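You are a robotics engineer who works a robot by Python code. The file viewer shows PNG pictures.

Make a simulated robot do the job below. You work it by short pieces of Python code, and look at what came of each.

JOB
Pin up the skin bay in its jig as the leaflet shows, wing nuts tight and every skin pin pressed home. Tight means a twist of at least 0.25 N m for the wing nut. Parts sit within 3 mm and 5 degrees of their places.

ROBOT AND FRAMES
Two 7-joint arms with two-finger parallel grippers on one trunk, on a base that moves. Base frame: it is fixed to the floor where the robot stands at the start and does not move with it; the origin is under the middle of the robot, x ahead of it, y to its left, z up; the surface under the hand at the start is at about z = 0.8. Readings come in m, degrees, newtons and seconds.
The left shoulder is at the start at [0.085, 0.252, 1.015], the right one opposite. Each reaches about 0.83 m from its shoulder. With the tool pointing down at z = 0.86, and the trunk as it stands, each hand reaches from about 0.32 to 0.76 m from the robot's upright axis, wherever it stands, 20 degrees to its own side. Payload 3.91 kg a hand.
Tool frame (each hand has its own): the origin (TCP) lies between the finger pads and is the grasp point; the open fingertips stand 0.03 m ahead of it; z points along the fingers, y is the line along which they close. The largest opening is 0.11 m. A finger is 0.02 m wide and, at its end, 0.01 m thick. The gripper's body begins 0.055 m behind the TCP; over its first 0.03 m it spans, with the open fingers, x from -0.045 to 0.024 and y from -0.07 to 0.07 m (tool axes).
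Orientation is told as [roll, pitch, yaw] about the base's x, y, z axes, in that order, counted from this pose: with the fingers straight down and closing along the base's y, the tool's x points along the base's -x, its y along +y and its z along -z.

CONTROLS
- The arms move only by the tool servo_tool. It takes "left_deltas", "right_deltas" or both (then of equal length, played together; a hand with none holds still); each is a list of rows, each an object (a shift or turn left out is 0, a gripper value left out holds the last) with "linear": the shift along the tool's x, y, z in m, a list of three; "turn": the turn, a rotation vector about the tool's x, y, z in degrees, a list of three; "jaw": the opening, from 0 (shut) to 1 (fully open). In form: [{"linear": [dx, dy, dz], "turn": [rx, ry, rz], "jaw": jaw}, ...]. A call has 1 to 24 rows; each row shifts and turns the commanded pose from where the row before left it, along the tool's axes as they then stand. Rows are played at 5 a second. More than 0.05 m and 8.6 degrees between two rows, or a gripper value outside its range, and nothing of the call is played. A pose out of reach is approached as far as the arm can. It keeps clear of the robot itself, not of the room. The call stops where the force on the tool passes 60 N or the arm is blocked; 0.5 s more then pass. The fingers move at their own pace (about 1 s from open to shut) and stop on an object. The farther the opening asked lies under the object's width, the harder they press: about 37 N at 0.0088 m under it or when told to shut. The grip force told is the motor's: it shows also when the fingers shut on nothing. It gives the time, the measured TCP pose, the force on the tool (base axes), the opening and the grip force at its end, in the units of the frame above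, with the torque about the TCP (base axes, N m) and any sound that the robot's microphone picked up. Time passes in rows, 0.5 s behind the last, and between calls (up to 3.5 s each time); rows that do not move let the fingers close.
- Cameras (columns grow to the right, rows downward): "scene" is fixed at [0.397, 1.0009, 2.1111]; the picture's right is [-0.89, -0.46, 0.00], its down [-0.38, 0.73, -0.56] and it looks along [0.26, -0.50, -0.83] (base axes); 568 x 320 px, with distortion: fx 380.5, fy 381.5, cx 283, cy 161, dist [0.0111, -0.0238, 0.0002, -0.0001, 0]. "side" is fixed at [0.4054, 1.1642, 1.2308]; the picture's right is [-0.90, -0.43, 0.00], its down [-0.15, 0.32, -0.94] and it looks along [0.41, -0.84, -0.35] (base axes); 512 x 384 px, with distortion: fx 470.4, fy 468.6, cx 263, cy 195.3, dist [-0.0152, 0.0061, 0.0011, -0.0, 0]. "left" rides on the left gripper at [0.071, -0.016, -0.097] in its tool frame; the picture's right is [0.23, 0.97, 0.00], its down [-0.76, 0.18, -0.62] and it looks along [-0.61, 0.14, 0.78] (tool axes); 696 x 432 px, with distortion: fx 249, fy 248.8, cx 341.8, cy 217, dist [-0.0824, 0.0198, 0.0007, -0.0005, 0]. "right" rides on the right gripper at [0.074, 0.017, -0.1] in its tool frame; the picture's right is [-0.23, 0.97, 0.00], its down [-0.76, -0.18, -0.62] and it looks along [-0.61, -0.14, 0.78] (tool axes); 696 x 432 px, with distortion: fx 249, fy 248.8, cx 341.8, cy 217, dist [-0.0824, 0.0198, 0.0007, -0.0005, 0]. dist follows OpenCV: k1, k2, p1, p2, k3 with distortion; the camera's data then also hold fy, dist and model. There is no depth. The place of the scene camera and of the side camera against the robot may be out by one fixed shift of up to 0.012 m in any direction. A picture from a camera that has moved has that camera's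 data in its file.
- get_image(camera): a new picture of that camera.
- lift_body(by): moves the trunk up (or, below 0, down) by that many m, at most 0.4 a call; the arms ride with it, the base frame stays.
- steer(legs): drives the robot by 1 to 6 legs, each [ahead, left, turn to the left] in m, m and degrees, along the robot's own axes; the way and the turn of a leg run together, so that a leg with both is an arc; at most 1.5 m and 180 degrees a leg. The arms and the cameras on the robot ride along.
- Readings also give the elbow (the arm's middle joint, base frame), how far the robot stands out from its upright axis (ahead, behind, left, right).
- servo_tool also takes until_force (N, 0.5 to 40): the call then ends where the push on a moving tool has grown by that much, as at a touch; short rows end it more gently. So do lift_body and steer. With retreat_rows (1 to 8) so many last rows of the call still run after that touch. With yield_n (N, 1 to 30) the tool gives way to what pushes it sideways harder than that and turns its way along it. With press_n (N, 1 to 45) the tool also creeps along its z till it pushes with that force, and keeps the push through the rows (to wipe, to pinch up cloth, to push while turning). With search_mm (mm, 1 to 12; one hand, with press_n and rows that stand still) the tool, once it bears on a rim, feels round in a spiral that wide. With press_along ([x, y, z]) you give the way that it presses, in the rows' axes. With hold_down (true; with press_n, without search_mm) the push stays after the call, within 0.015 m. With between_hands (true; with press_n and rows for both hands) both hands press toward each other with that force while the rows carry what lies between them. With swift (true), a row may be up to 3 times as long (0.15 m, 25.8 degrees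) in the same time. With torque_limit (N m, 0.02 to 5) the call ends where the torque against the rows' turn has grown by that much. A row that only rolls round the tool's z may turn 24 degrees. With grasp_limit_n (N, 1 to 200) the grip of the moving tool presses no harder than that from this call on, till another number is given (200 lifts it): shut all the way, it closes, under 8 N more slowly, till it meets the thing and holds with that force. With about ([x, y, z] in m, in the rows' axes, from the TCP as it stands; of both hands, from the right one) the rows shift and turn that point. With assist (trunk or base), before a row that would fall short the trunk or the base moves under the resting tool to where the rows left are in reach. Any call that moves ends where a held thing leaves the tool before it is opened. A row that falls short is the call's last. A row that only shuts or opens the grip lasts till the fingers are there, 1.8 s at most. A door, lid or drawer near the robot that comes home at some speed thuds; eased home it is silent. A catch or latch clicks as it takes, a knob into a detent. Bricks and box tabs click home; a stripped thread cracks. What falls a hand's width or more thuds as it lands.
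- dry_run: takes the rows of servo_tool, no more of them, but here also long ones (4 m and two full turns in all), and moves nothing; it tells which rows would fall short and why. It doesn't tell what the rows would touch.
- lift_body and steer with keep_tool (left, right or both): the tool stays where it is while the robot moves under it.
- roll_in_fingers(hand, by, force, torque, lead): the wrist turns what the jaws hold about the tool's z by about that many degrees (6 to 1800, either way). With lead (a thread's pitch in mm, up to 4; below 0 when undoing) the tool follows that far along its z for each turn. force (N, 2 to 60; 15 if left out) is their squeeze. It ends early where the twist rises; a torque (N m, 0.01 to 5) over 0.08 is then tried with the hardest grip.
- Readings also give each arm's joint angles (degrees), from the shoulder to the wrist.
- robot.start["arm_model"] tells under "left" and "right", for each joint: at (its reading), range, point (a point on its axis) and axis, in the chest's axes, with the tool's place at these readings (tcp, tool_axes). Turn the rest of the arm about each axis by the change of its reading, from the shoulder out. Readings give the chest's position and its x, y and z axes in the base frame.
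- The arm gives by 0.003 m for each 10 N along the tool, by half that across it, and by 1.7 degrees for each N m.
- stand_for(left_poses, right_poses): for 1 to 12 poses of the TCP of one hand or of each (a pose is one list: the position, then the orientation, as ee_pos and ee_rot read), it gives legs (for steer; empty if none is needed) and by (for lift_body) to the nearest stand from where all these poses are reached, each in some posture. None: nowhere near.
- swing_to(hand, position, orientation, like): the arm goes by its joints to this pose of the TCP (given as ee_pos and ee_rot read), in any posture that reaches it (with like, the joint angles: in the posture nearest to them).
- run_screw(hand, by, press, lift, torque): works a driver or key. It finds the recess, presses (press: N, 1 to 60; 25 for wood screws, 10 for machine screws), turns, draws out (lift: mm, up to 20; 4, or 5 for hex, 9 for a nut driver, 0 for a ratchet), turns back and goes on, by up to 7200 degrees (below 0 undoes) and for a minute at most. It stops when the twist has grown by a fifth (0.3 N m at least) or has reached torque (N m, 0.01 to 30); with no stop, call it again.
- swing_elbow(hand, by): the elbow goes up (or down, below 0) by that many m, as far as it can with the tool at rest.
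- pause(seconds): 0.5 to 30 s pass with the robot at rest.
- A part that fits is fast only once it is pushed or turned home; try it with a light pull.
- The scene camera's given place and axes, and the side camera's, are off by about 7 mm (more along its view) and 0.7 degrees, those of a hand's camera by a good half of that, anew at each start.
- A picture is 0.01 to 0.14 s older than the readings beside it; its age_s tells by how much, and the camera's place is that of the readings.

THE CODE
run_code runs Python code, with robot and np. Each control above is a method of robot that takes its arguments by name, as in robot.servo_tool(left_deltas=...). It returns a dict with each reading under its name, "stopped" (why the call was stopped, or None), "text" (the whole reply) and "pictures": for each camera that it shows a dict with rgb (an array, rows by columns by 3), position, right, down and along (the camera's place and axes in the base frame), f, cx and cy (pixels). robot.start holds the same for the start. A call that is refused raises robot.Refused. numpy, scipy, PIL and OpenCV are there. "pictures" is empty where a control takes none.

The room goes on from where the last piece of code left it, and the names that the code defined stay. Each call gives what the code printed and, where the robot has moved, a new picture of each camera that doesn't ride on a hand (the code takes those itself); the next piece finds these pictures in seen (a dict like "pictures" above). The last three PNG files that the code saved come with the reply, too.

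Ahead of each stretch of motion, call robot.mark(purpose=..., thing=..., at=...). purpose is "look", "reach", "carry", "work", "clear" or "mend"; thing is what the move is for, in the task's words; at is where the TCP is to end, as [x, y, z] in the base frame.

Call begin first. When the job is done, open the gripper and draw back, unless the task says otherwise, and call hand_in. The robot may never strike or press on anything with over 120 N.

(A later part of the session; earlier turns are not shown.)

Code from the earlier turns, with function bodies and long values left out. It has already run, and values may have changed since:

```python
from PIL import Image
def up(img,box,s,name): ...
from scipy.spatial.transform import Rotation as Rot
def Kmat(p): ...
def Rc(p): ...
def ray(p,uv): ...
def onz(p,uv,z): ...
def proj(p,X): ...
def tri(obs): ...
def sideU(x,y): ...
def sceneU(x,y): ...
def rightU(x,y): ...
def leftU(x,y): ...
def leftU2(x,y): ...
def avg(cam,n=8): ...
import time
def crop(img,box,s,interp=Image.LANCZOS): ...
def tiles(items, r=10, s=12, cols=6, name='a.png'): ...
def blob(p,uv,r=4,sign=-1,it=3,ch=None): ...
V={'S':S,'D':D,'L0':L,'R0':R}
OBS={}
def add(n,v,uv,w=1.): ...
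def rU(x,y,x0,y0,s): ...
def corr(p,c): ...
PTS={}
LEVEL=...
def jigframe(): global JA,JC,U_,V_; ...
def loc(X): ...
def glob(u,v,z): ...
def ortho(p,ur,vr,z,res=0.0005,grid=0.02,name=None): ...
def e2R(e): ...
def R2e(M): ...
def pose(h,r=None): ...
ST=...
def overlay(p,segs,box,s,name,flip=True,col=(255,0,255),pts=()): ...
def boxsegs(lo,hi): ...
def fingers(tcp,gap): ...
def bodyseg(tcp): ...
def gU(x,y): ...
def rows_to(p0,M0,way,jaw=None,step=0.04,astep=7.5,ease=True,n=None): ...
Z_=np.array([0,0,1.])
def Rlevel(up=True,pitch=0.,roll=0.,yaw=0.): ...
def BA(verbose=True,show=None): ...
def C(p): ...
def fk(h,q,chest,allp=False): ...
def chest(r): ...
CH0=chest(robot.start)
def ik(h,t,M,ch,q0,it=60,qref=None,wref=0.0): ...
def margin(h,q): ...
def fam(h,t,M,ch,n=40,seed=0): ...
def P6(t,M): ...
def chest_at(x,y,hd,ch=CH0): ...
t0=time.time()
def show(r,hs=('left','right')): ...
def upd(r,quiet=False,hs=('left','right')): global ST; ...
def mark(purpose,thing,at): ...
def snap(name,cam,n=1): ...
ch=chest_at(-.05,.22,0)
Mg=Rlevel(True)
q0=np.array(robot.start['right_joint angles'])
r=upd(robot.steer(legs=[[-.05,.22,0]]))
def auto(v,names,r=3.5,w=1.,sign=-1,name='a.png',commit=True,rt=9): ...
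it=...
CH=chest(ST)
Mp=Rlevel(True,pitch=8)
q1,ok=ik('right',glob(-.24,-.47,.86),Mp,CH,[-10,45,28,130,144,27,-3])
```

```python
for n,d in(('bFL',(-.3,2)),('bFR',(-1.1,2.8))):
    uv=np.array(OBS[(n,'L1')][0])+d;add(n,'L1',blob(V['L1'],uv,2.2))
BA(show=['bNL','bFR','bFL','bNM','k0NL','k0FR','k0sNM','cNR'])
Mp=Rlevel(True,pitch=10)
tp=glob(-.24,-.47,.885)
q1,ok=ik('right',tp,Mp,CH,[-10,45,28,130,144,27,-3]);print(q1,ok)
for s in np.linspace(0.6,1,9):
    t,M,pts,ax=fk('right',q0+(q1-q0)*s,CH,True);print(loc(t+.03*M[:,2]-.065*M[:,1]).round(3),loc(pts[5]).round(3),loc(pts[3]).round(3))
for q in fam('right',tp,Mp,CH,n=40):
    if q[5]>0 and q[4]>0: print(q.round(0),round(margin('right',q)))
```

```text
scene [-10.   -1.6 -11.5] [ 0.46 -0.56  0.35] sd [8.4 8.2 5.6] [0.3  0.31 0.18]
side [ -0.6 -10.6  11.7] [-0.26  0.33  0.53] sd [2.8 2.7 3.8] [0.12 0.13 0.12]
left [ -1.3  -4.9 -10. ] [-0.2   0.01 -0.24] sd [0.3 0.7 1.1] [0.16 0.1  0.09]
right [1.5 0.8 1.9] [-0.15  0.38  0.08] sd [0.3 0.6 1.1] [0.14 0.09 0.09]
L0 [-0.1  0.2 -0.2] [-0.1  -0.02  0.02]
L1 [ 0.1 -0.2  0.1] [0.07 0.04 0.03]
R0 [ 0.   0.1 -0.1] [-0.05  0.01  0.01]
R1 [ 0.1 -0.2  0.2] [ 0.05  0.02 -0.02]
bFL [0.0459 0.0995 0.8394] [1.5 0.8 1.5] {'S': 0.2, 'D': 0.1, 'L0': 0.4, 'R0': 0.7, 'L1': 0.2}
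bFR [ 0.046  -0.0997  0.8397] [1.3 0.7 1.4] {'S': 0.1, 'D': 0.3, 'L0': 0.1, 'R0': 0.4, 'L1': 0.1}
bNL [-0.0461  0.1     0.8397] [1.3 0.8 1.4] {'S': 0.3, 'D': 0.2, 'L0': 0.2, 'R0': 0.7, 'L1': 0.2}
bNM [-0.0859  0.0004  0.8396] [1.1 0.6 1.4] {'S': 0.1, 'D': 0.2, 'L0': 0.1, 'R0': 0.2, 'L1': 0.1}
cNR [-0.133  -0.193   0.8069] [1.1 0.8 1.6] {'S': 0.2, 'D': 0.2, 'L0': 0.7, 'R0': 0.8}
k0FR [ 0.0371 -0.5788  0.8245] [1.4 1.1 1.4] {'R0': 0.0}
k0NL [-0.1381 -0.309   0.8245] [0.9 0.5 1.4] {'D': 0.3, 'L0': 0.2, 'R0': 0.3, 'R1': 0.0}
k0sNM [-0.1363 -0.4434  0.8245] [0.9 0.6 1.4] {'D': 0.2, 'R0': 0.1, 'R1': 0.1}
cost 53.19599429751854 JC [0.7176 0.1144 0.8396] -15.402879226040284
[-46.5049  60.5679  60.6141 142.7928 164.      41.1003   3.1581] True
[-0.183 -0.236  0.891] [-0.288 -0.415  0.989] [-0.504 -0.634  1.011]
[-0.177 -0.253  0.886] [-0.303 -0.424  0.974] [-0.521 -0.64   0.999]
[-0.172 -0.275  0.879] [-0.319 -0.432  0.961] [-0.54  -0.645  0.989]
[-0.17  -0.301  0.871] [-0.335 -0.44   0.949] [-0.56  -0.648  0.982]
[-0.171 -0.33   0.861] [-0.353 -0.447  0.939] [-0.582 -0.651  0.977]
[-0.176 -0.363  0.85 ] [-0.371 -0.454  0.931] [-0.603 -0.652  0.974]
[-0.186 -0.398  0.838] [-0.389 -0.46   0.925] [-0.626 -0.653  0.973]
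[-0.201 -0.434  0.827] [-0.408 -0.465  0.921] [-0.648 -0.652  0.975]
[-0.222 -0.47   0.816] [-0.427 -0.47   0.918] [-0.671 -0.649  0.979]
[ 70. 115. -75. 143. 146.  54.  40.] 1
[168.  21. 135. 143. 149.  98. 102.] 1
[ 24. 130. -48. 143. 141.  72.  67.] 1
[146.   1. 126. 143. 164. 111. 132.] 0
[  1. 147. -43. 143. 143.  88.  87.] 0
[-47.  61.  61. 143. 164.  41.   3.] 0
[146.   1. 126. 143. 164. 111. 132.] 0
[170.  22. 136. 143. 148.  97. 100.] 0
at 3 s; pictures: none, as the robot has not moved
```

```python
MOUNT={}
for h,v in(('left','L0'),('right','R0')):
    t,M=V[v]['tcp'];p=V[v];MOUNT[h]=(M.T@(p['position']-t),M.T@Rc(p))
print(MOUNT)
for h,v in(('left','L1'),('right','R1')):
    t,M=V[v]['tcp'];p=V[v];print(M.T@(p['position']-t),M.T@Rc(p))
def virt(h,t,M,base=None):
    p=dict(V[base or {'left':'L1','right':'R1'}[h]]);p.pop('dv',None)
    p['position']=t+M@MOUNT[h][0];Q=M@MOUNT[h][1];p['right'],p['down'],p['along']=Q.T
    return C(p)
def Rdown(yaw=0.,tilt=0.,side=0.):
    # yaw from the jig's axes; tilt>0 leans the fingers forward (+u); side>0 leans them to +v
    return Rot.from_rotvec(-np.radians(tilt)*V_).as_matrix()@Rot.from_rotvec(np.radians(side)*U_).as_matrix()@e2R([0,0,np.degrees(JA)+yaw])
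HOLES={'NL':(-.088,.135),'FR':(.088,-.135),'sNL':(-.046,.1),'sFL':(.046,.1),'sNR':(-.046,-.1),'sFR':(.046,-.1),'sNM':(-.086,0),'sFM':(.086,0)}
ims=[]
for (u,v,z,yaw,tilt) in [(-.17,.06,1.05,0,15),(-.16,.08,1.04,-12,15),(-.17,.10,1.05,-20,12),(-.17,.03,1.06,-10,15)]:
    t=glob(u,v,z);M=Rdown(yaw,tilt)
    q,ok=ik('left',t,M,CH,ST['left_joint angles']);print(q.round(0),ok)
    ims.append(np.array(overlay(virt('left',t,M),[],(0,0,696,432),1,None,pts=[glob(a,b,.85) for a,b in HOLES.values()],col=(255,0,0))))
Image.fromarray(np.vstack([np.hstack(ims[:2]),np.hstack(ims[2:])])).save('a.png')
```

```text
{'left': (array([ 0.0711, -0.0153, -0.0962]), array([[ 0.2271, -0.761 , -0.6078],
       [ 0.9739,  0.1763,  0.1432],
       [-0.0018, -0.6244,  0.7811]])), 'right': (array([ 0.0739,  0.0174, -0.1002]), array([[-0.2265, -0.7635, -0.6048],
       [ 0.974 , -0.177 , -0.1414],
       [ 0.0009, -0.6211,  0.7837]]))}
[ 0.0706 -0.0164 -0.0977] [[ 0.2275 -0.7599 -0.6089]
 [ 0.9738  0.1763  0.1439]
 [-0.002  -0.6257  0.7801]]
[ 0.0739  0.0168 -0.0996] [[-0.2286 -0.7614 -0.6067]
 [ 0.9735 -0.1778 -0.1437]
 [ 0.0015 -0.6234  0.7819]]
[ 143.    3.  -79.   58.  -90.   98. -139.] True
[ 142.    4.  -79.   57.  -91.   97. -154.] True
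[ 143.    6.  -78.   57.  -89.  101. -164.] True
[ 145.   -2.  -78.   54.  -90.   99. -149.] True
at 3 s; pictures: a.png
```

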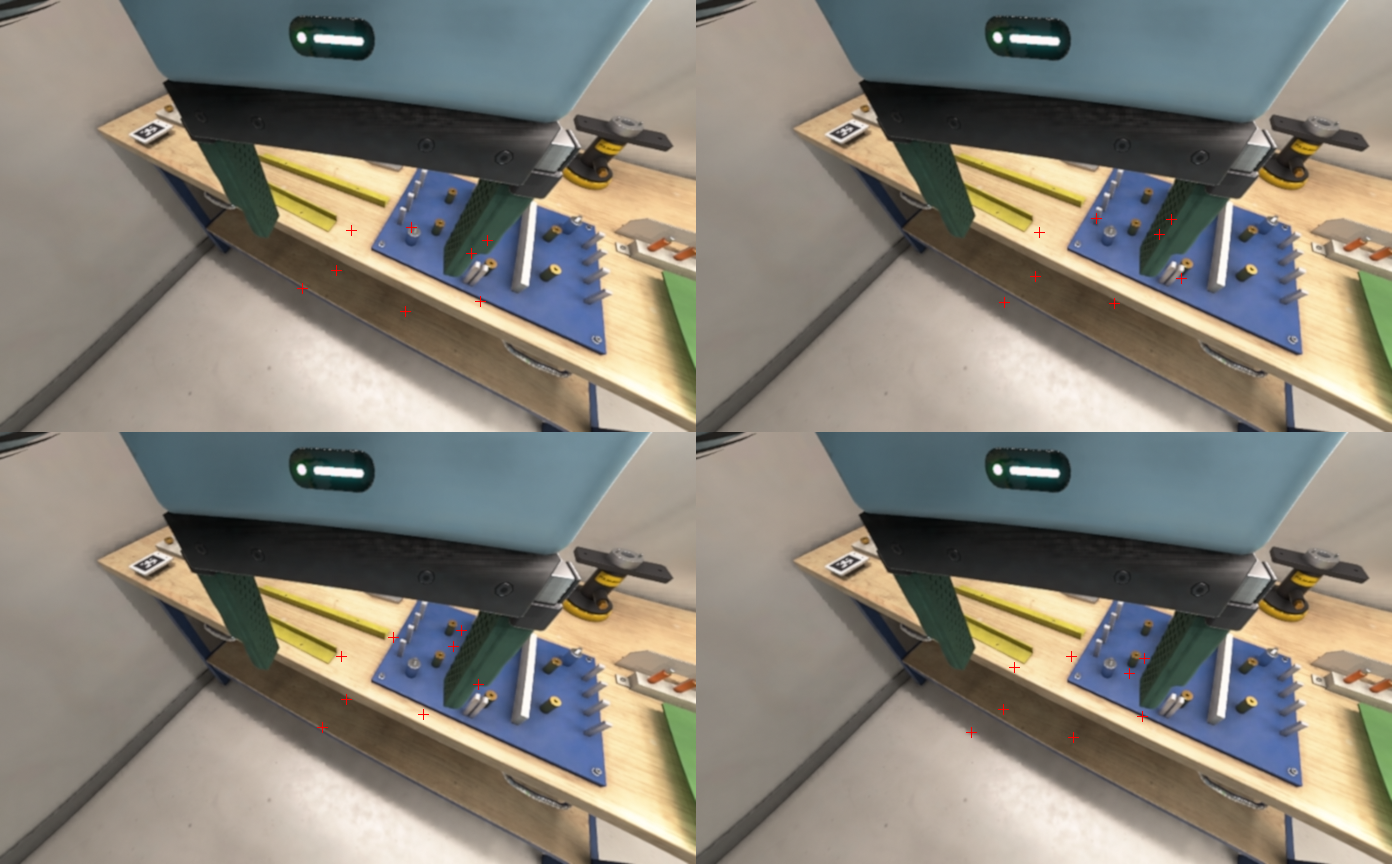

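```python
MS={'left':[],'right':[]}
def addmount(h,p):
    t,M=p['tcp'];MS[h].append((M.T@(p['position']-t),M.T@Rc(p)))
for h,v in(('left','L0'),('right','R0'),('left','L1'),('right','R1')): addmount(h,V[v])
def setmount():
    for h in MS: MOUNT[h]=(np.mean([a for a,b in MS[h]],0),Rot.from_matrix([b for a,b in MS[h]]).mean().as_matrix())
    for p in V.values():
        if p['cam'] in MS: p['tcp']=tcp_from_cam(p)
def tcp_from_cam(p):
    h=p['cam'];M=Rc(p)@MOUNT[h][1].T;return p['position']-M@MOUNT[h][0],M
setmount()
def snap(name,cam,n=1):
    p=avg(cam,n) if n>1 else dict(robot.get_image(camera=cam)['pictures'][cam])
    p['cam']=cam
    if cam in('left','right'):
        p['tcp']=pose(cam);addmount(cam,p);p['tcp_read']=p['tcp'];p['tcp']=tcp_from_cam(p);p['gap']=ST[cam+'_finger_gap']
    V[name]=p;return p
def plan(left=None,right=None,ljaw=None,rjaw=None,step=0.04,astep=7.5,n=None,start={}):
    kw={}
    ways={'left':(left,ljaw),'right':(right,rjaw)}
    N=n or 0
    for _ in range(2):
        for h,(w,j) in ways.items():
            if w is not None:
                kw[h+'_deltas']=rows_to(*start.get(h,pose(h)),w,j,step,astep,n=N or None)
        N=max(len(x) for x in kw.values())
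    return kw
def go(left=None,right=None,ljaw=None,rjaw=None,step=0.04,astep=7.5,n=None,dry=False,quiet=False,start={},**opt):
    kw=plan(left,right,ljaw,rjaw,step,astep,n,start)
    N=len(list(kw.values())[0])
    if dry: print(N,'rows',robot.dry_run(**kw)['text']);return
    hs=[k[:-7] for k in kw]
    for i in range(0,N,24):
        r=upd(robot.servo_tool(**{k:v[i:i+24] for k,v in kw.items()},**opt),quiet,hs)
        if r['stopped']: break
    return r
Lw=[(glob(-.17,.025,1.06),Rdown(-14,15))]
Rw=[(glob(-.235,-.385,1.01),Rdown(15.4,25))]
go(Lw,Rw,rjaw=.16,dry=True)
```

```text
6 rows every row is in reach
at 3 s; pictures: scene, side
```

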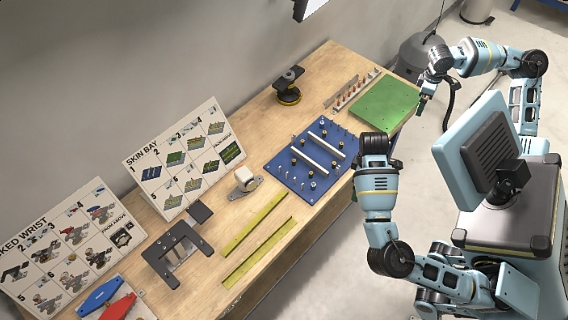

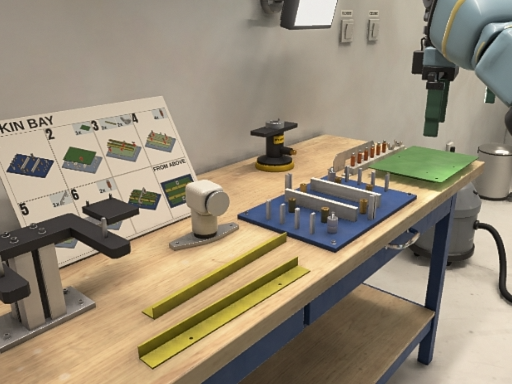

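```python
tp=glob(-.222,-.468,.83)
q1,ok=ik('right',tp,Mg,CH,[-10,45,28,130,144,27,-3]);print(q1,ok)
t,M=fk('right',q0+(q1-q0)*.2,CH)
mark('reach','skin',glob(-.167,-.468,.8235))
r=go(Lw,[(t,M)],rjaw=.16)
q0=np.array(ST['right_joint angles']);CH=chest(ST)
q1,ok=ik('right',tp,Mg,CH,q1);print(q1,ok)
for s in np.linspace(0,1,11):
    t,M,pts,ax=fk('right',q0+(q1-q0)*s,CH,True);print(loc(t+.03*M[:,2]).round(3),loc(pts[5]).round(3),loc(pts[3]).round(3))
r=upd(robot.swing_to(hand='right',position=list(map(float,tp)),orientation=list(map(float,R2e(Mg))),like=list(map(float,q1))))
snap('L2','left',3);snap('R2','right',3)
Image.fromarray(crop(V['L2']['rgb'][::-1,::-1],(0,0,696,432),2)).save('a.png')
Image.fromarray(crop(np.rot90(V['R2']['rgb'],1),(0,0,432,696),2)).save('b.png')
```

```text
[-11.1137  44.8655  28.1889 132.2597 143.9542  28.6643  -3.8967] True
t=4.3 stop=None
 left: loc[-0.1696  0.0243  1.0598] rot[3.9, -14.5, -29.7] F[0.4, 0.2, 0.5] M[-0.02, -0.04, 0.0] gap 0.1102 grip 0.0 q[146.3, -2.5, -82.1, 53.4, -86.9, 97.1, -152.1]
 right: loc[-0.2147 -0.2885  1.0074] rot[28.3, -11.1, -1.5] F[0.4, 0.0, 0.1] M[0.0, 0.0, 0.02] gap 0.0178 grip 0.1 q[9.7, 114.2, 37.3, 106.6, 133.3, -69.6, 25.7]
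 left joints allow a turn about the tool's z of: [20.0, -320.0]
 right joints allow a turn about the tool's z of: [170.0, -200.0]
[-11.1841  44.4274  28.1446 132.0997 143.5622  28.2381  -3.8223] True
[-0.211 -0.273  0.982] [-0.222 -0.383  1.172] [-0.456 -0.582  1.145]
[-0.2   -0.264  0.966] [-0.224 -0.408  1.13 ] [-0.463 -0.602  1.108]
[-0.19  -0.259  0.954] [-0.231 -0.43   1.087] [-0.475 -0.617  1.071]
[-0.178 -0.262  0.946] [-0.242 -0.447  1.045] [-0.492 -0.629  1.034]
[-0.168 -0.272  0.939] [-0.258 -0.461  1.005] [-0.512 -0.636  0.999]
[-0.158 -0.29   0.93 ] [-0.278 -0.47   0.967] [-0.536 -0.64   0.965]
[-0.152 -0.316  0.92 ] [-0.301 -0.476  0.932] [-0.564 -0.639  0.933]
[-0.15  -0.349  0.905] [-0.327 -0.479  0.901] [-0.594 -0.634  0.904]
[-0.155 -0.387  0.885] [-0.354 -0.478  0.873] [-0.626 -0.625  0.879]
[-0.168 -0.427  0.86 ] [-0.383 -0.475  0.849] [-0.66  -0.611  0.857]
[-0.192 -0.468  0.83 ] [-0.412 -0.468  0.83 ] [-0.694 -0.593  0.84 ]
t=7.5 stop=None
 left: loc[-0.1698  0.0245  1.0585] rot[3.9, -14.6, -29.7] F[-0.2, 0.7, -0.3] M[0.0, -0.02, -0.02] gap 0.1102 grip 0.0 q[146.5, -2.5, -81.9, 53.4, -86.9, 97.2, -152.1]
 right: loc[-0.2206 -0.4689  0.829 ] rot[90.2, -0.2, -105.4] F[0.1, 0.1, 0.0] M[0.01, 0.04, 0.01] gap 0.0178 grip 0.2 q[-14.6, 49.3, 27.9, 132.2, 138.4, 32.2, 4.5]
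at 8 s; pictures: scene, side, a.png, b.png
```

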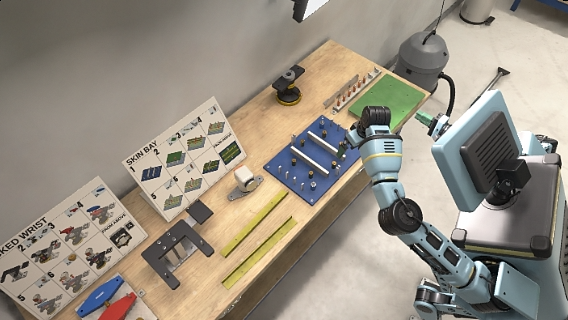

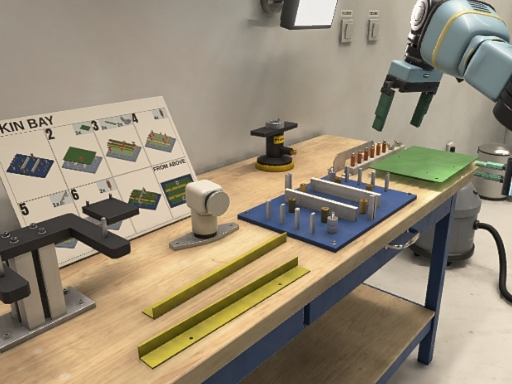

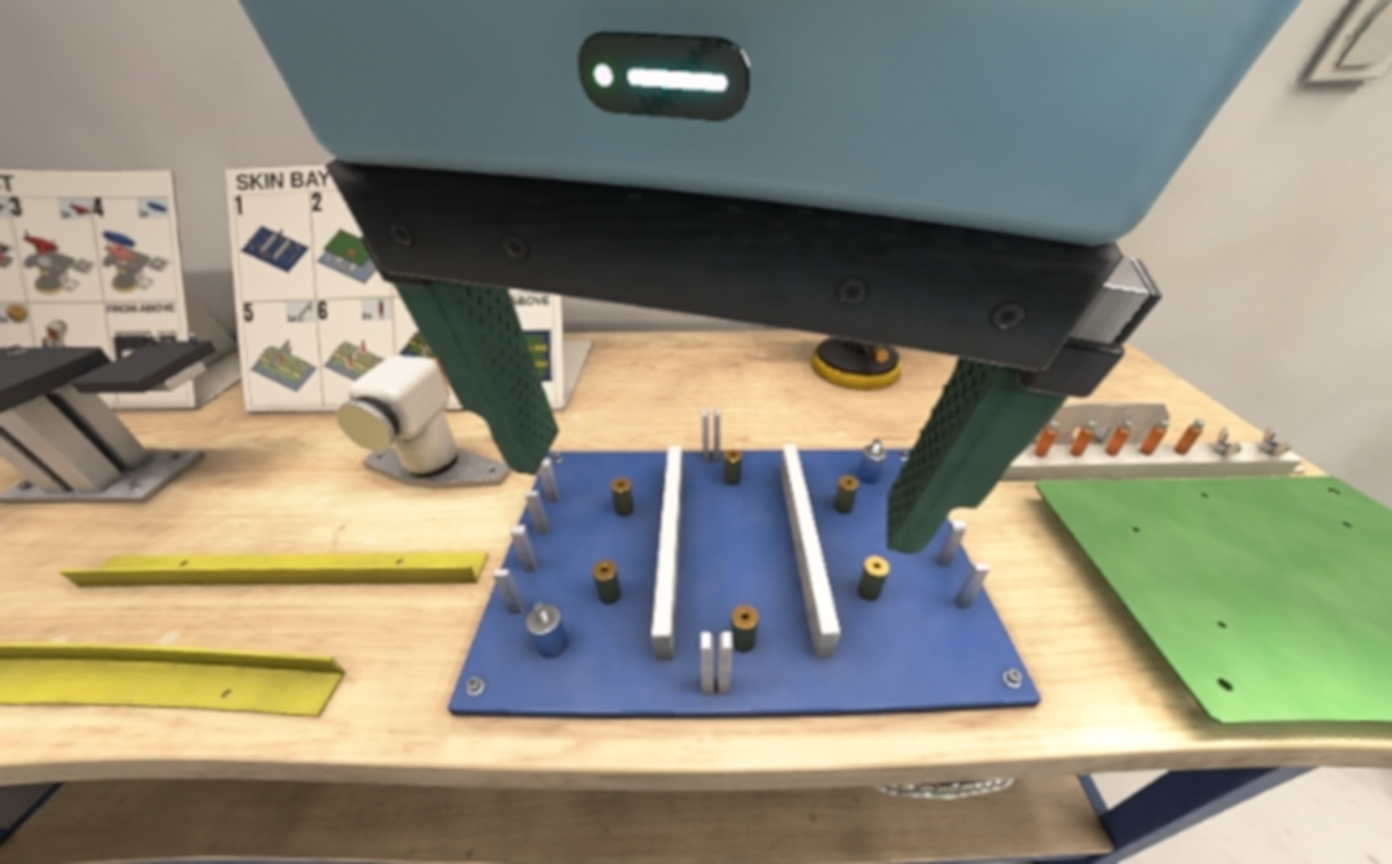

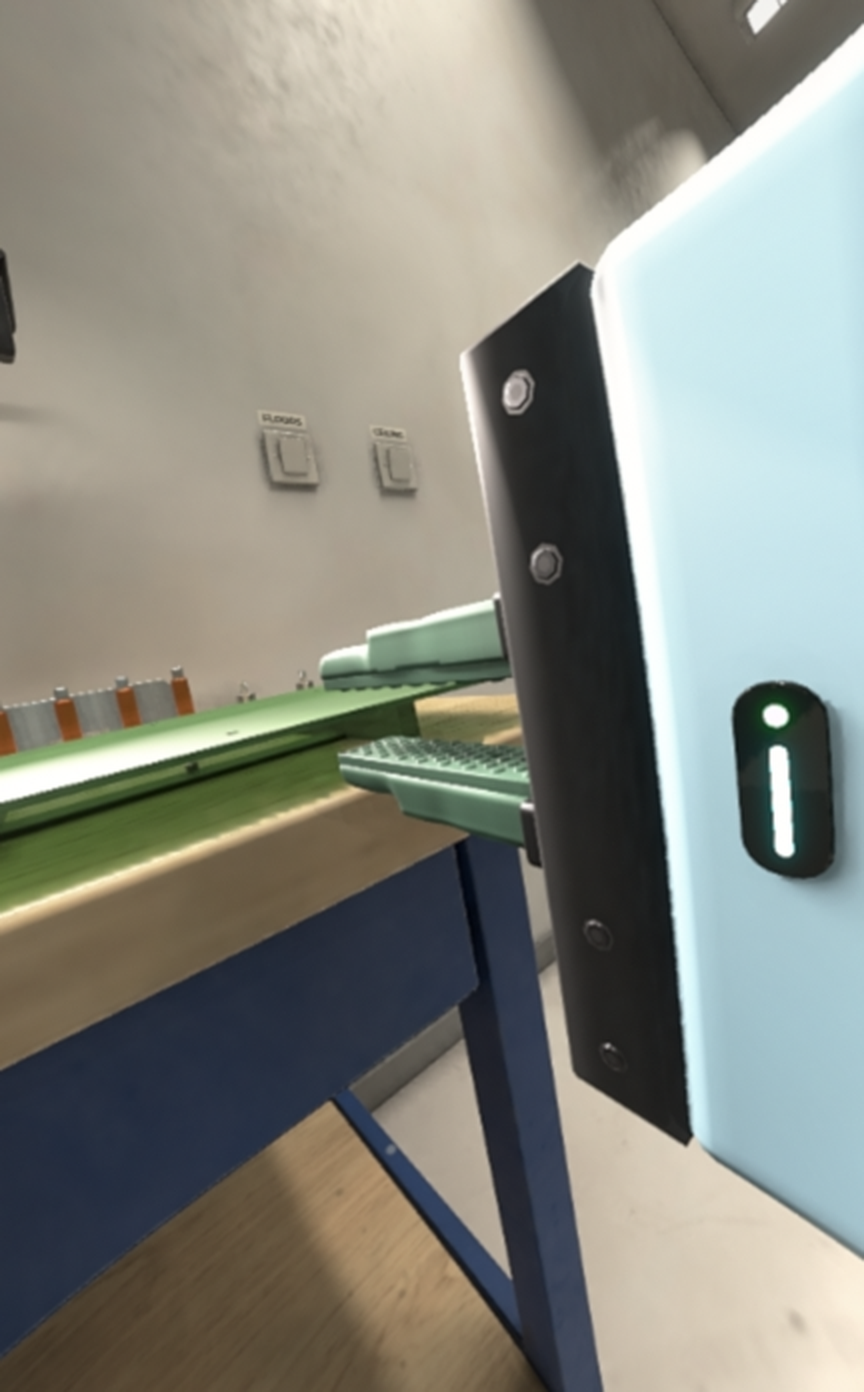

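```python
def fU(x,y): return rU(x,y,0,0,2)
it=[]
for n,xy in {'bNL':(605,569),'bFL':(622,485),'bNM':(745,615),'bFM':(732,457),'bNR':(877,565),'bFR':(848,482)}.items():
    uv=blob(V['L2'],fU(*xy),2.4);add(n,'L2',uv);it.append((n+str((np.array(uv)-proj(C('L2'),PTS[n])[0]).round(1)),V['L2'],uv))
it+=auto('L2',['k0NL','k0sNL','k0sFL','k0sFM','k0sFR','k0FR','hNR','hFL'],r=4)
uv=blob(V['L2'],fU(400,561),3);add('hFR','L2',uv);add('hFR','S',sceneU(309,737),.5);LEVEL[7].append('hFR')
for n,xy in {'fNL':(705,637),'fNR':(725,637),'fFL':(705,412),'fFR':(717,412),'scNL':(474,685),'scNR':(1012,677),'pR1':(982,568),'pR2':(957,524),'pL1':(501,572),'pL2':(518,528),'stL':(541,608),'stR':(877,442)}.items():
    add(n,'L2',fU(*xy),.5);it.append((n+str((np.array(fU(*xy))-proj(C('L2'),PTS[n])[0]).round(1)),V['L2'],fU(*xy)))
tiles(it,r=9,s=10,cols=8)
def skinsegs(cu,cv,z):
    c=[glob(cu+a,cv+b,z) for a,b in((-.11,-.16),(-.11,.16),(.11,.16),(.11,-.16))]
    return [(c[i],c[i-1]) for i in range(4)]
kc=loc(np.mean([PTS[n] for n in['k0sNL','k0sFL','k0sNR','k0sFR']],0));print(kc)
im=overlay(C('R2'),skinsegs(*kc)+[(glob(-.164,-.3,.799),glob(-.164,-.65,.799))]+fingers(V['R2']['tcp'],.0178),(250,160,480,432),5,None,pts=[PTS['pin%d'%i] for i in(3,4,5,6)]+[PTS['k0sNM']])
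im.rotate(-90,expand=True).save('b.png')
```

```text
[-0.0505 -0.4439  0.8245]
at 8 s; pictures: a.png, b.png
```

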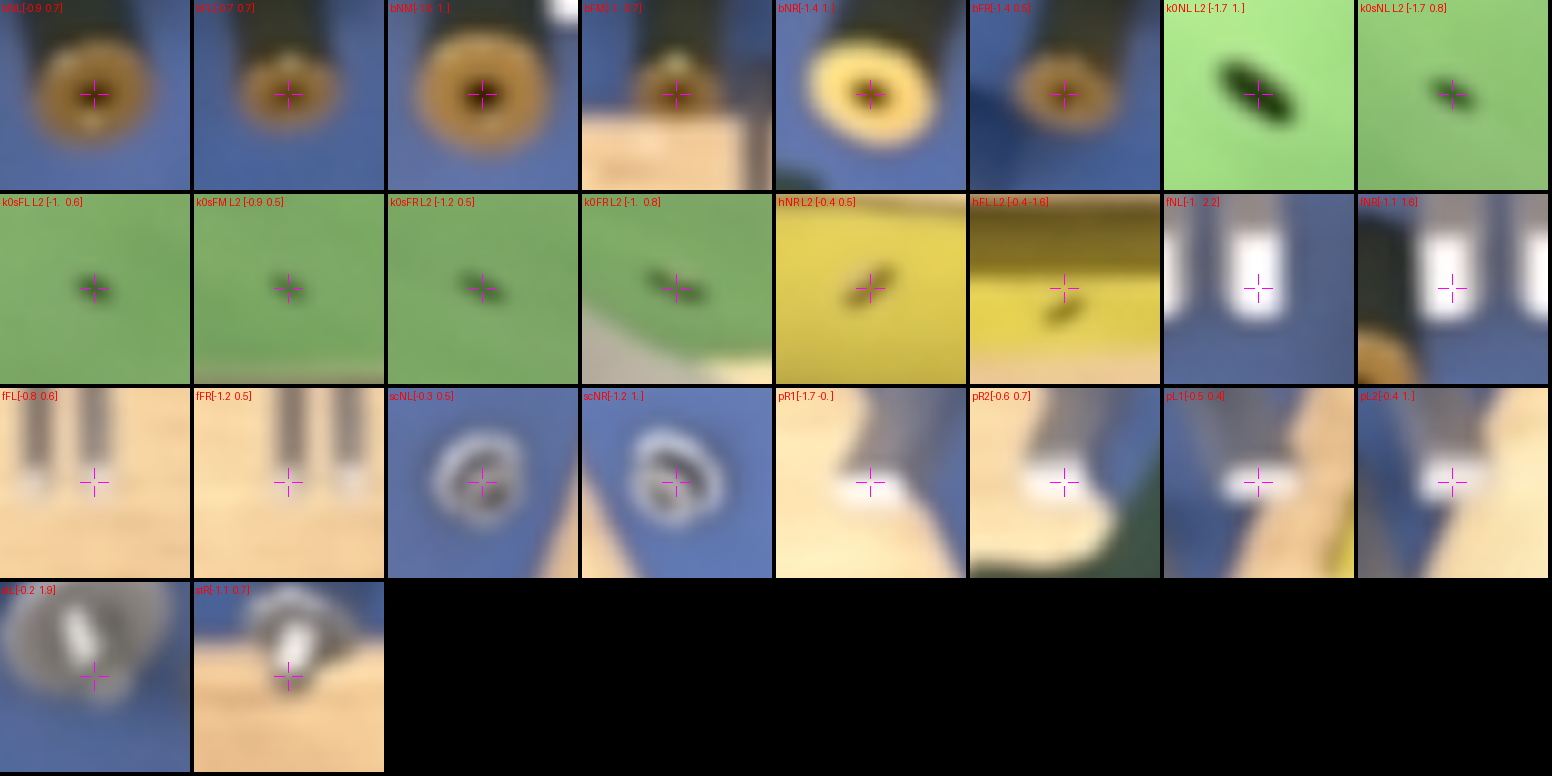

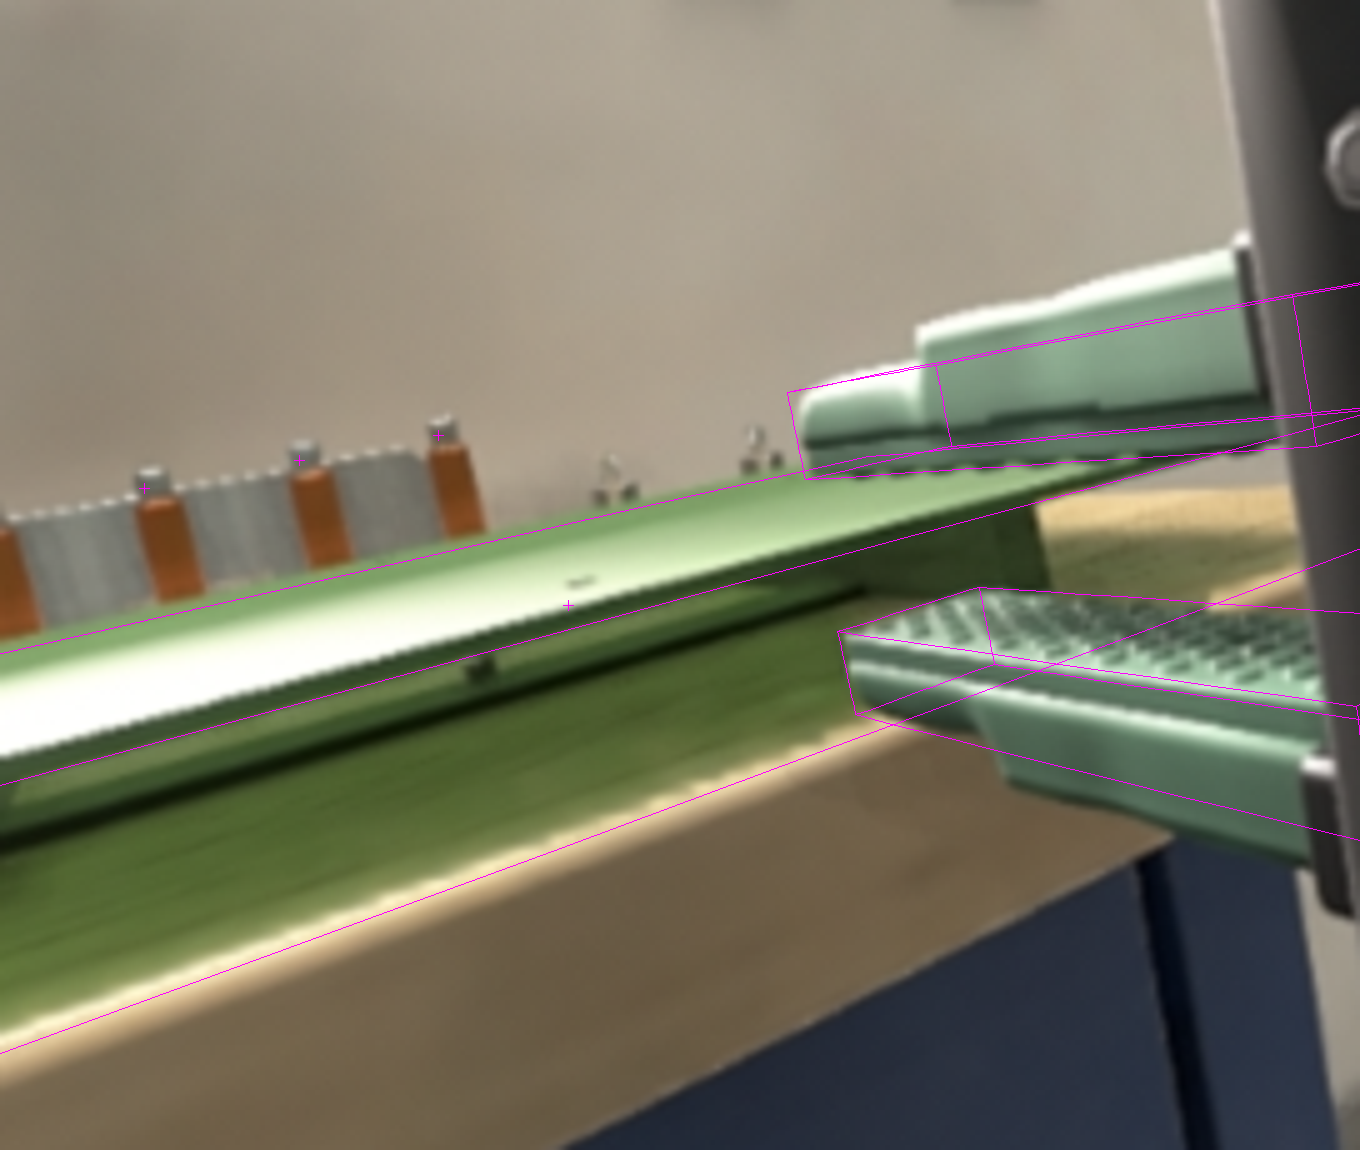

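```python
def r2U(X,Y): return rU(Y,1359-X,250,160,5)
add('k0sNM','R2',r2U(580,581),1.)
for n,xy in {'pin4':(151,470),'pin5':(304,444),'pin6':(443,420)}.items(): add(n,'R2',r2U(*xy),.25)
add('hFL','L2',blob(V['L2'],np.array(OBS[('hFL','L2')][0])+[0,2.3],2.5))
for n,d in (('fNL',(0,-1.3)),('fNR',(-.6,-1.2))): add(n,'L2',np.array(OBS[(n,'L2')][0])+d,.5)
for k in list(OBS):
    if k[0] in('stL','stR'): OBS[k]=(OBS[k][0],.15)
BA(show=['bNL','bFR','bFL','bNM','k0NL','k0FR','k0sNM','cNR','hNL','hNR','hFL','hFR','fNL','fFL','fFR','fNR','pL1','pR1','stL','stR','pin4'])
q=C('R2')
def onu(p,uv,u):
    o,d=ray(p,uv);return loc(o+d*(u-(o-JC)@U_)/(d@U_))
kc=loc(np.mean([PTS[n] for n in['k0sNL','k0sFL','k0sNR','k0sFR']],0));print(kc)
for xy in[(0,757),(600,601),(600,625),(1100,468)]: print(onu(q,r2U(*xy),kc[0]-.11))
for xy in[(0,1040),(600,805)]: print('bench',onu(q,r2U(*xy),-.164))
print(loc(V['R2']['tcp'][0]))
Image.fromarray(crop(V['L2']['rgb'][::-1,::-1],(215,190,535,365),5)).save('a.png')
```

```text
scene [ -9.5  -0.  -10.3] [ 0.56 -0.47  0.36] sd [8.2 8.2 5.1] [0.3  0.3  0.18]
side [  1.3 -12.   13.6] [-0.2   0.39  0.53] sd [2.4 2.4 3.4] [0.12 0.12 0.12]
left [ -0.3  -5.6 -12.2] [-0.23 -0.09 -0.26] sd [0.3 0.5 0.7] [0.12 0.08 0.07]
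right [ 1.8  1.  -1. ] [-0.12  0.32  0.05] sd [0.3 0.5 0.7] [0.11 0.08 0.08]
L0 [-0.2  0.2 -0.6] [-0.09 -0.01  0.02]
L1 [-0.  -0.2 -0. ] [ 0.08 -0.    0.03]
L2 [ 0.1 -0.2  0.3] [ 0.    0.02 -0.  ]
R0 [-0.   0.1 -0.3] [-0.05  0.03  0.03]
R1 [-0.  -0.1  0.2] [ 0.04 -0.   -0.02]
R2 [-0.3 -0.3 -0.1] [ 0.03 -0.05 -0.03]
bFL [0.0458 0.0994 0.8422] [1.1 0.6 0.8] {'S': 0.2, 'D': 0.1, 'L0': 0.5, 'R0': 0.8, 'L1': 0.2, 'L2': 0.1}
bFR [ 0.0458 -0.0997  0.8426] [1.  0.6 0.8] {'S': 0.1, 'D': 0.3, 'L0': 0.2, 'R0': 0.4, 'L1': 0.0, 'L2': 0.3}
bNL [-0.046   0.0998  0.8425] [0.9 0.6 0.8] {'S': 0.2, 'D': 0.2, 'L0': 0.2, 'R0': 0.6, 'L1': 0.2, 'L2': 0.1}
bNM [-0.0856  0.0003  0.8425] [0.8 0.5 0.8] {'S': 0.2, 'D': 0.2, 'L0': 0.1, 'R0': 0.3, 'L1': 0.1, 'L2': 0.2}
cNR [-0.1326 -0.1926  0.8097] [0.9 0.8 1. ] {'S': 0.2, 'D': 0.2, 'L0': 0.6, 'R0': 0.7}
fFL [0.1175 0.0252 0.8689] [1.4 0.9 0.9] {'L0': 0.1, 'R0': 0.2, 'D': 0.2, 'L2': 0.0}
fFR [0.1177 0.0141 0.8689] [1.4 0.9 0.9] {'L0': 0.2, 'R0': 0.1, 'D': 0.2, 'L2': 0.2}
fNL [-0.1177  0.0265  0.8689] [0.9 0.7 0.9] {'S': 0.1, 'D': 0.4, 'L0': 0.1, 'L2': 0.2}
fNR [-0.1175  0.0144  0.8689] [0.9 0.7 0.9] {'S': 0.1, 'L0': 0.3, 'L2': 0.2}
hFL [-0.0143  0.4879  0.802 ] [1.7 1.5 1.2] {'S': 0.2, 'L0': 0.0, 'L2': 0.0}
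hFR [-0.0078  0.2894  0.802 ] [1.6 1.  1.2] {'L2': 0.0, 'S': 0.6}
hNL [-0.1184  0.5565  0.802 ] [1.5 1.6 1.2] {'S': 0.1, 'L0': 0.2, 'D': 0.2}
hNR [-0.1246  0.3594  0.802 ] [1.3 1.1 1.2] {'S': 0.5, 'L0': 0.1, 'L1': 0.1, 'L2': 0.1}
k0FR [ 0.0374 -0.5776  0.8277] [1.  0.9 0.6] {'R0': 0.1, 'L2': 0.1}
k0NL [-0.1376 -0.3082  0.8276] [0.6 0.5 0.6] {'D': 0.3, 'L0': 0.2, 'R0': 0.2, 'R1': 0.1, 'L2': 0.1}
k0sNM [-0.1358 -0.4427  0.8277] [0.6 0.5 0.6] {'D': 0.2, 'R0': 0.0, 'R1': 0.0, 'R2': 0.1}
pL1 [-0.06    0.1678  0.8572] [1.2 0.9 0.8] {'S': 0.3, 'D': 0.4, 'L0': 0.4, 'L2': 0.2}
pR1 [-0.0608 -0.168   0.8573] [0.9 0.7 0.8] {'S': 0.4, 'D': 1.5, 'L0': 0.2, 'R0': 0.4, 'L2': 0.6}
pin4 [ 0.1059 -0.3979  0.8615] [1.3 1.  0.8] {'D': 0.0, 'L0': 0.3, 'R0': 0.5, 'R2': 0.8}
stL [-0.0874  0.1331  0.854 ] [2.7 2.1 3.1] {'S': 0.8, 'D': 0.6, 'L0': 1.2, 'L2': 0.7}
stR [ 0.0877 -0.1351  0.854 ] [4.4 5.1 3.1] {'S': 0.1, 'D': 0.0, 'L2': 0.1}
cost 63.633632217237306 JC [0.715  0.1139 0.8425] -15.437085312064722
[-0.0502 -0.443   0.8276]
[-0.1602 -0.375   0.8275]
[-0.1602 -0.438   0.8272]
[-0.1602 -0.4373  0.8242]
[-0.1602 -0.5229  0.8274]
bench [-0.164  -0.3686  0.8006]
bench [-0.164  -0.431   0.8028]
[-0.2208 -0.4659  0.8295]
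at 8 s; pictures: a.png
```

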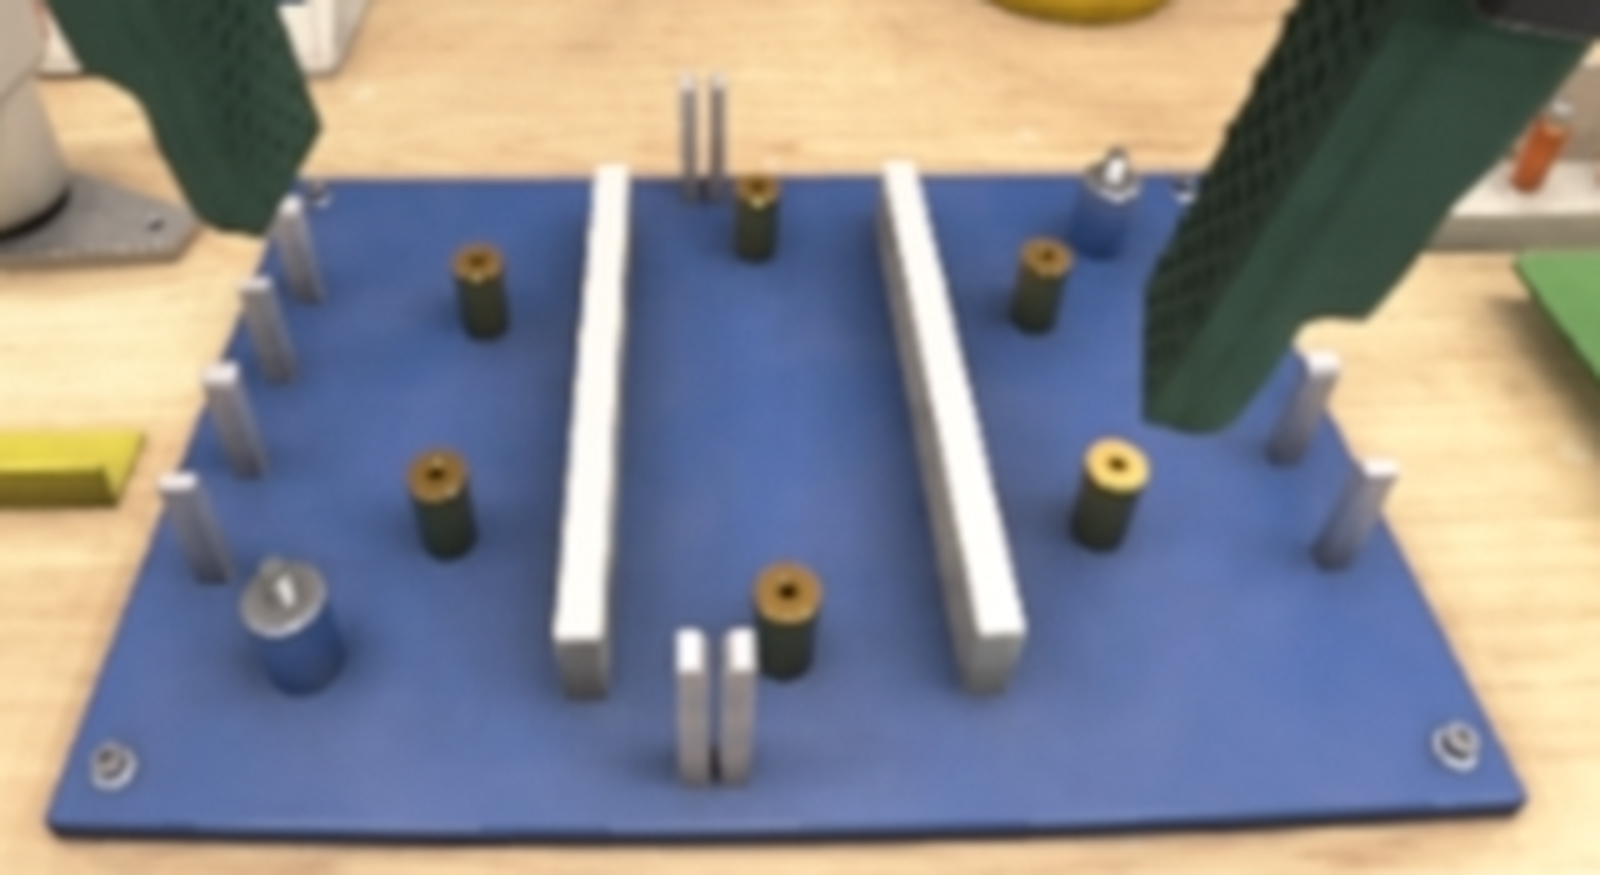

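```python
a=ortho(C('L2'),(-.2,-.12),(-.15,.1),0.80,0.0002,.01);b=ortho(C('R0'),(-.2,-.12),(-.55,-.3),0.80,0.0002,.01);c=ortho(C('R1'),(-.2,-.12),(-.3,-.05),0.80,0.0002,.01)
Image.fromarray(np.vstack([np.array(x)[:400,:1250] for x in(a,b,c)])).save('a.png')
Image.fromarray(crop(V['D']['rgb'],(315,195,350,240),24)).save('b.png')
```

```text
at 8 s; pictures: a.png, b.png
```

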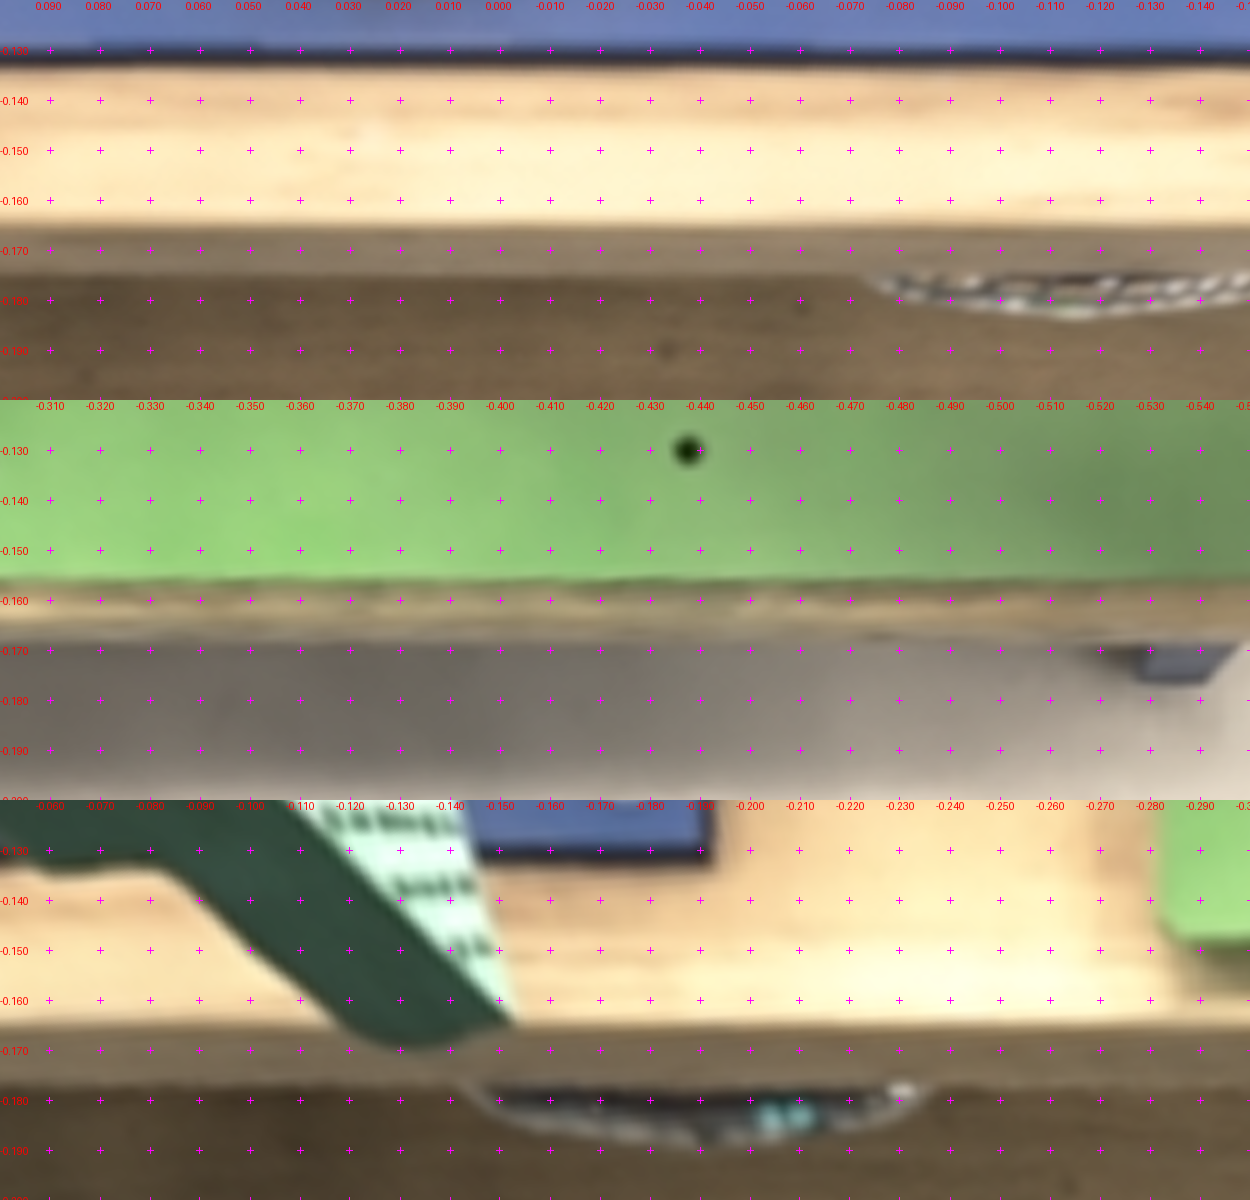

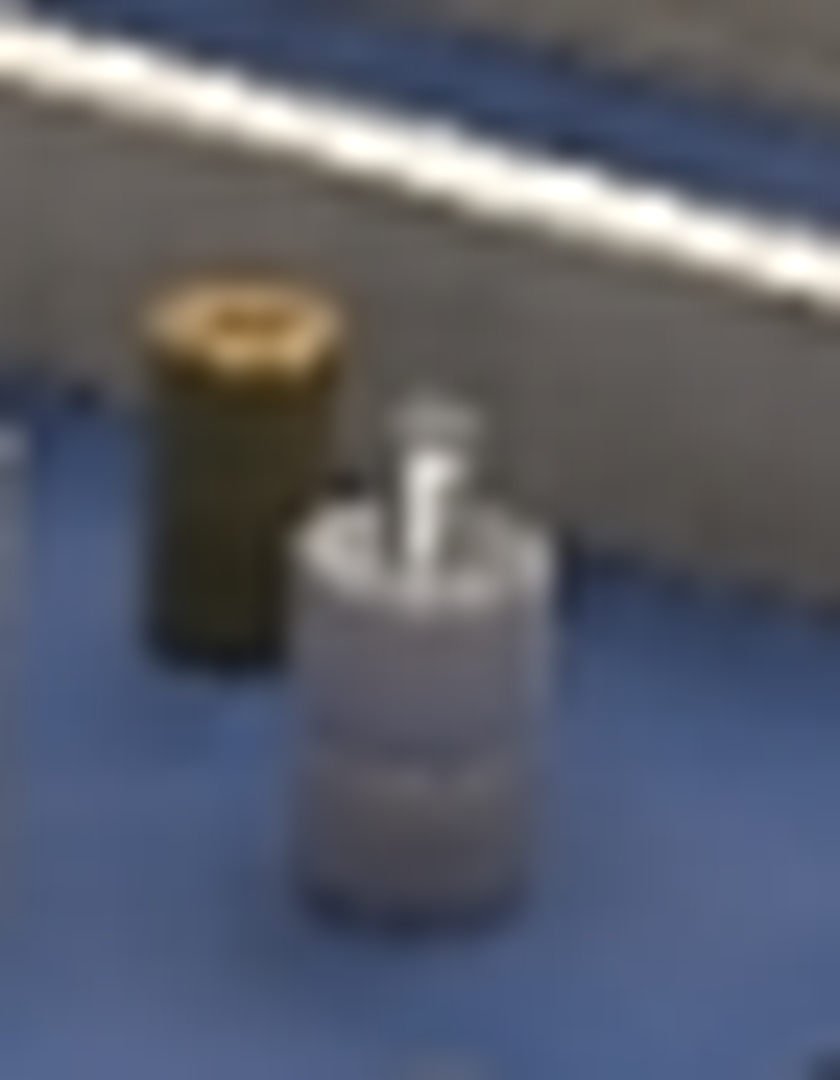

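```python
def rel(h,way,jaw=None,**k):
    """way: list of (du,dv,dz) offsets in jig axes from the present pose (optionally with a base-frame rotation)"""
    t,M=pose(h)
    w=[(t+d[0]*U_+d[1]*V_+d[2]*Z_,(d[3]@M if len(d)>3 else M)) for d in way]
    return go(**{h:w,h[0]+'jaw':jaw},**k)
def grip(h,jaw,**k): return upd(robot.servo_tool(**{h+'_deltas':[{'jaw':jaw}]},**k),hs=[h])
c=loc(V['R2']['tcp'][0]);d=np.array([-.1662,-.468,.8263])-c;print(d)
mark('reach','skin',glob(-.1662,-.468,.8263))
r=rel('right',[(0.02,d[1],d[2]),tuple(d)],jaw=.11,step=.015,until_force=5)
snap('R3','right')
Image.fromarray(crop(np.rot90(V['R3']['rgb'],1),(0,250,330,480),4)).save('a.png')
```

```text
[ 0.0546 -0.0021 -0.0032]
t=10.1 stop=None
 right: loc[-0.1653 -0.4693  0.8263] rot[90.2, -0.2, -105.4] F[-0.4, -0.2, -0.2] M[0.02, 0.0, -0.03] gap 0.0123 grip 0.0 q[-3.7, 56.7, 20.5, 123.7, 141.0, 33.5, 6.1]
 right joints allow a turn about the tool's z of: [200.0, -210.0]
at 10 s; pictures: scene, side, a.png
```

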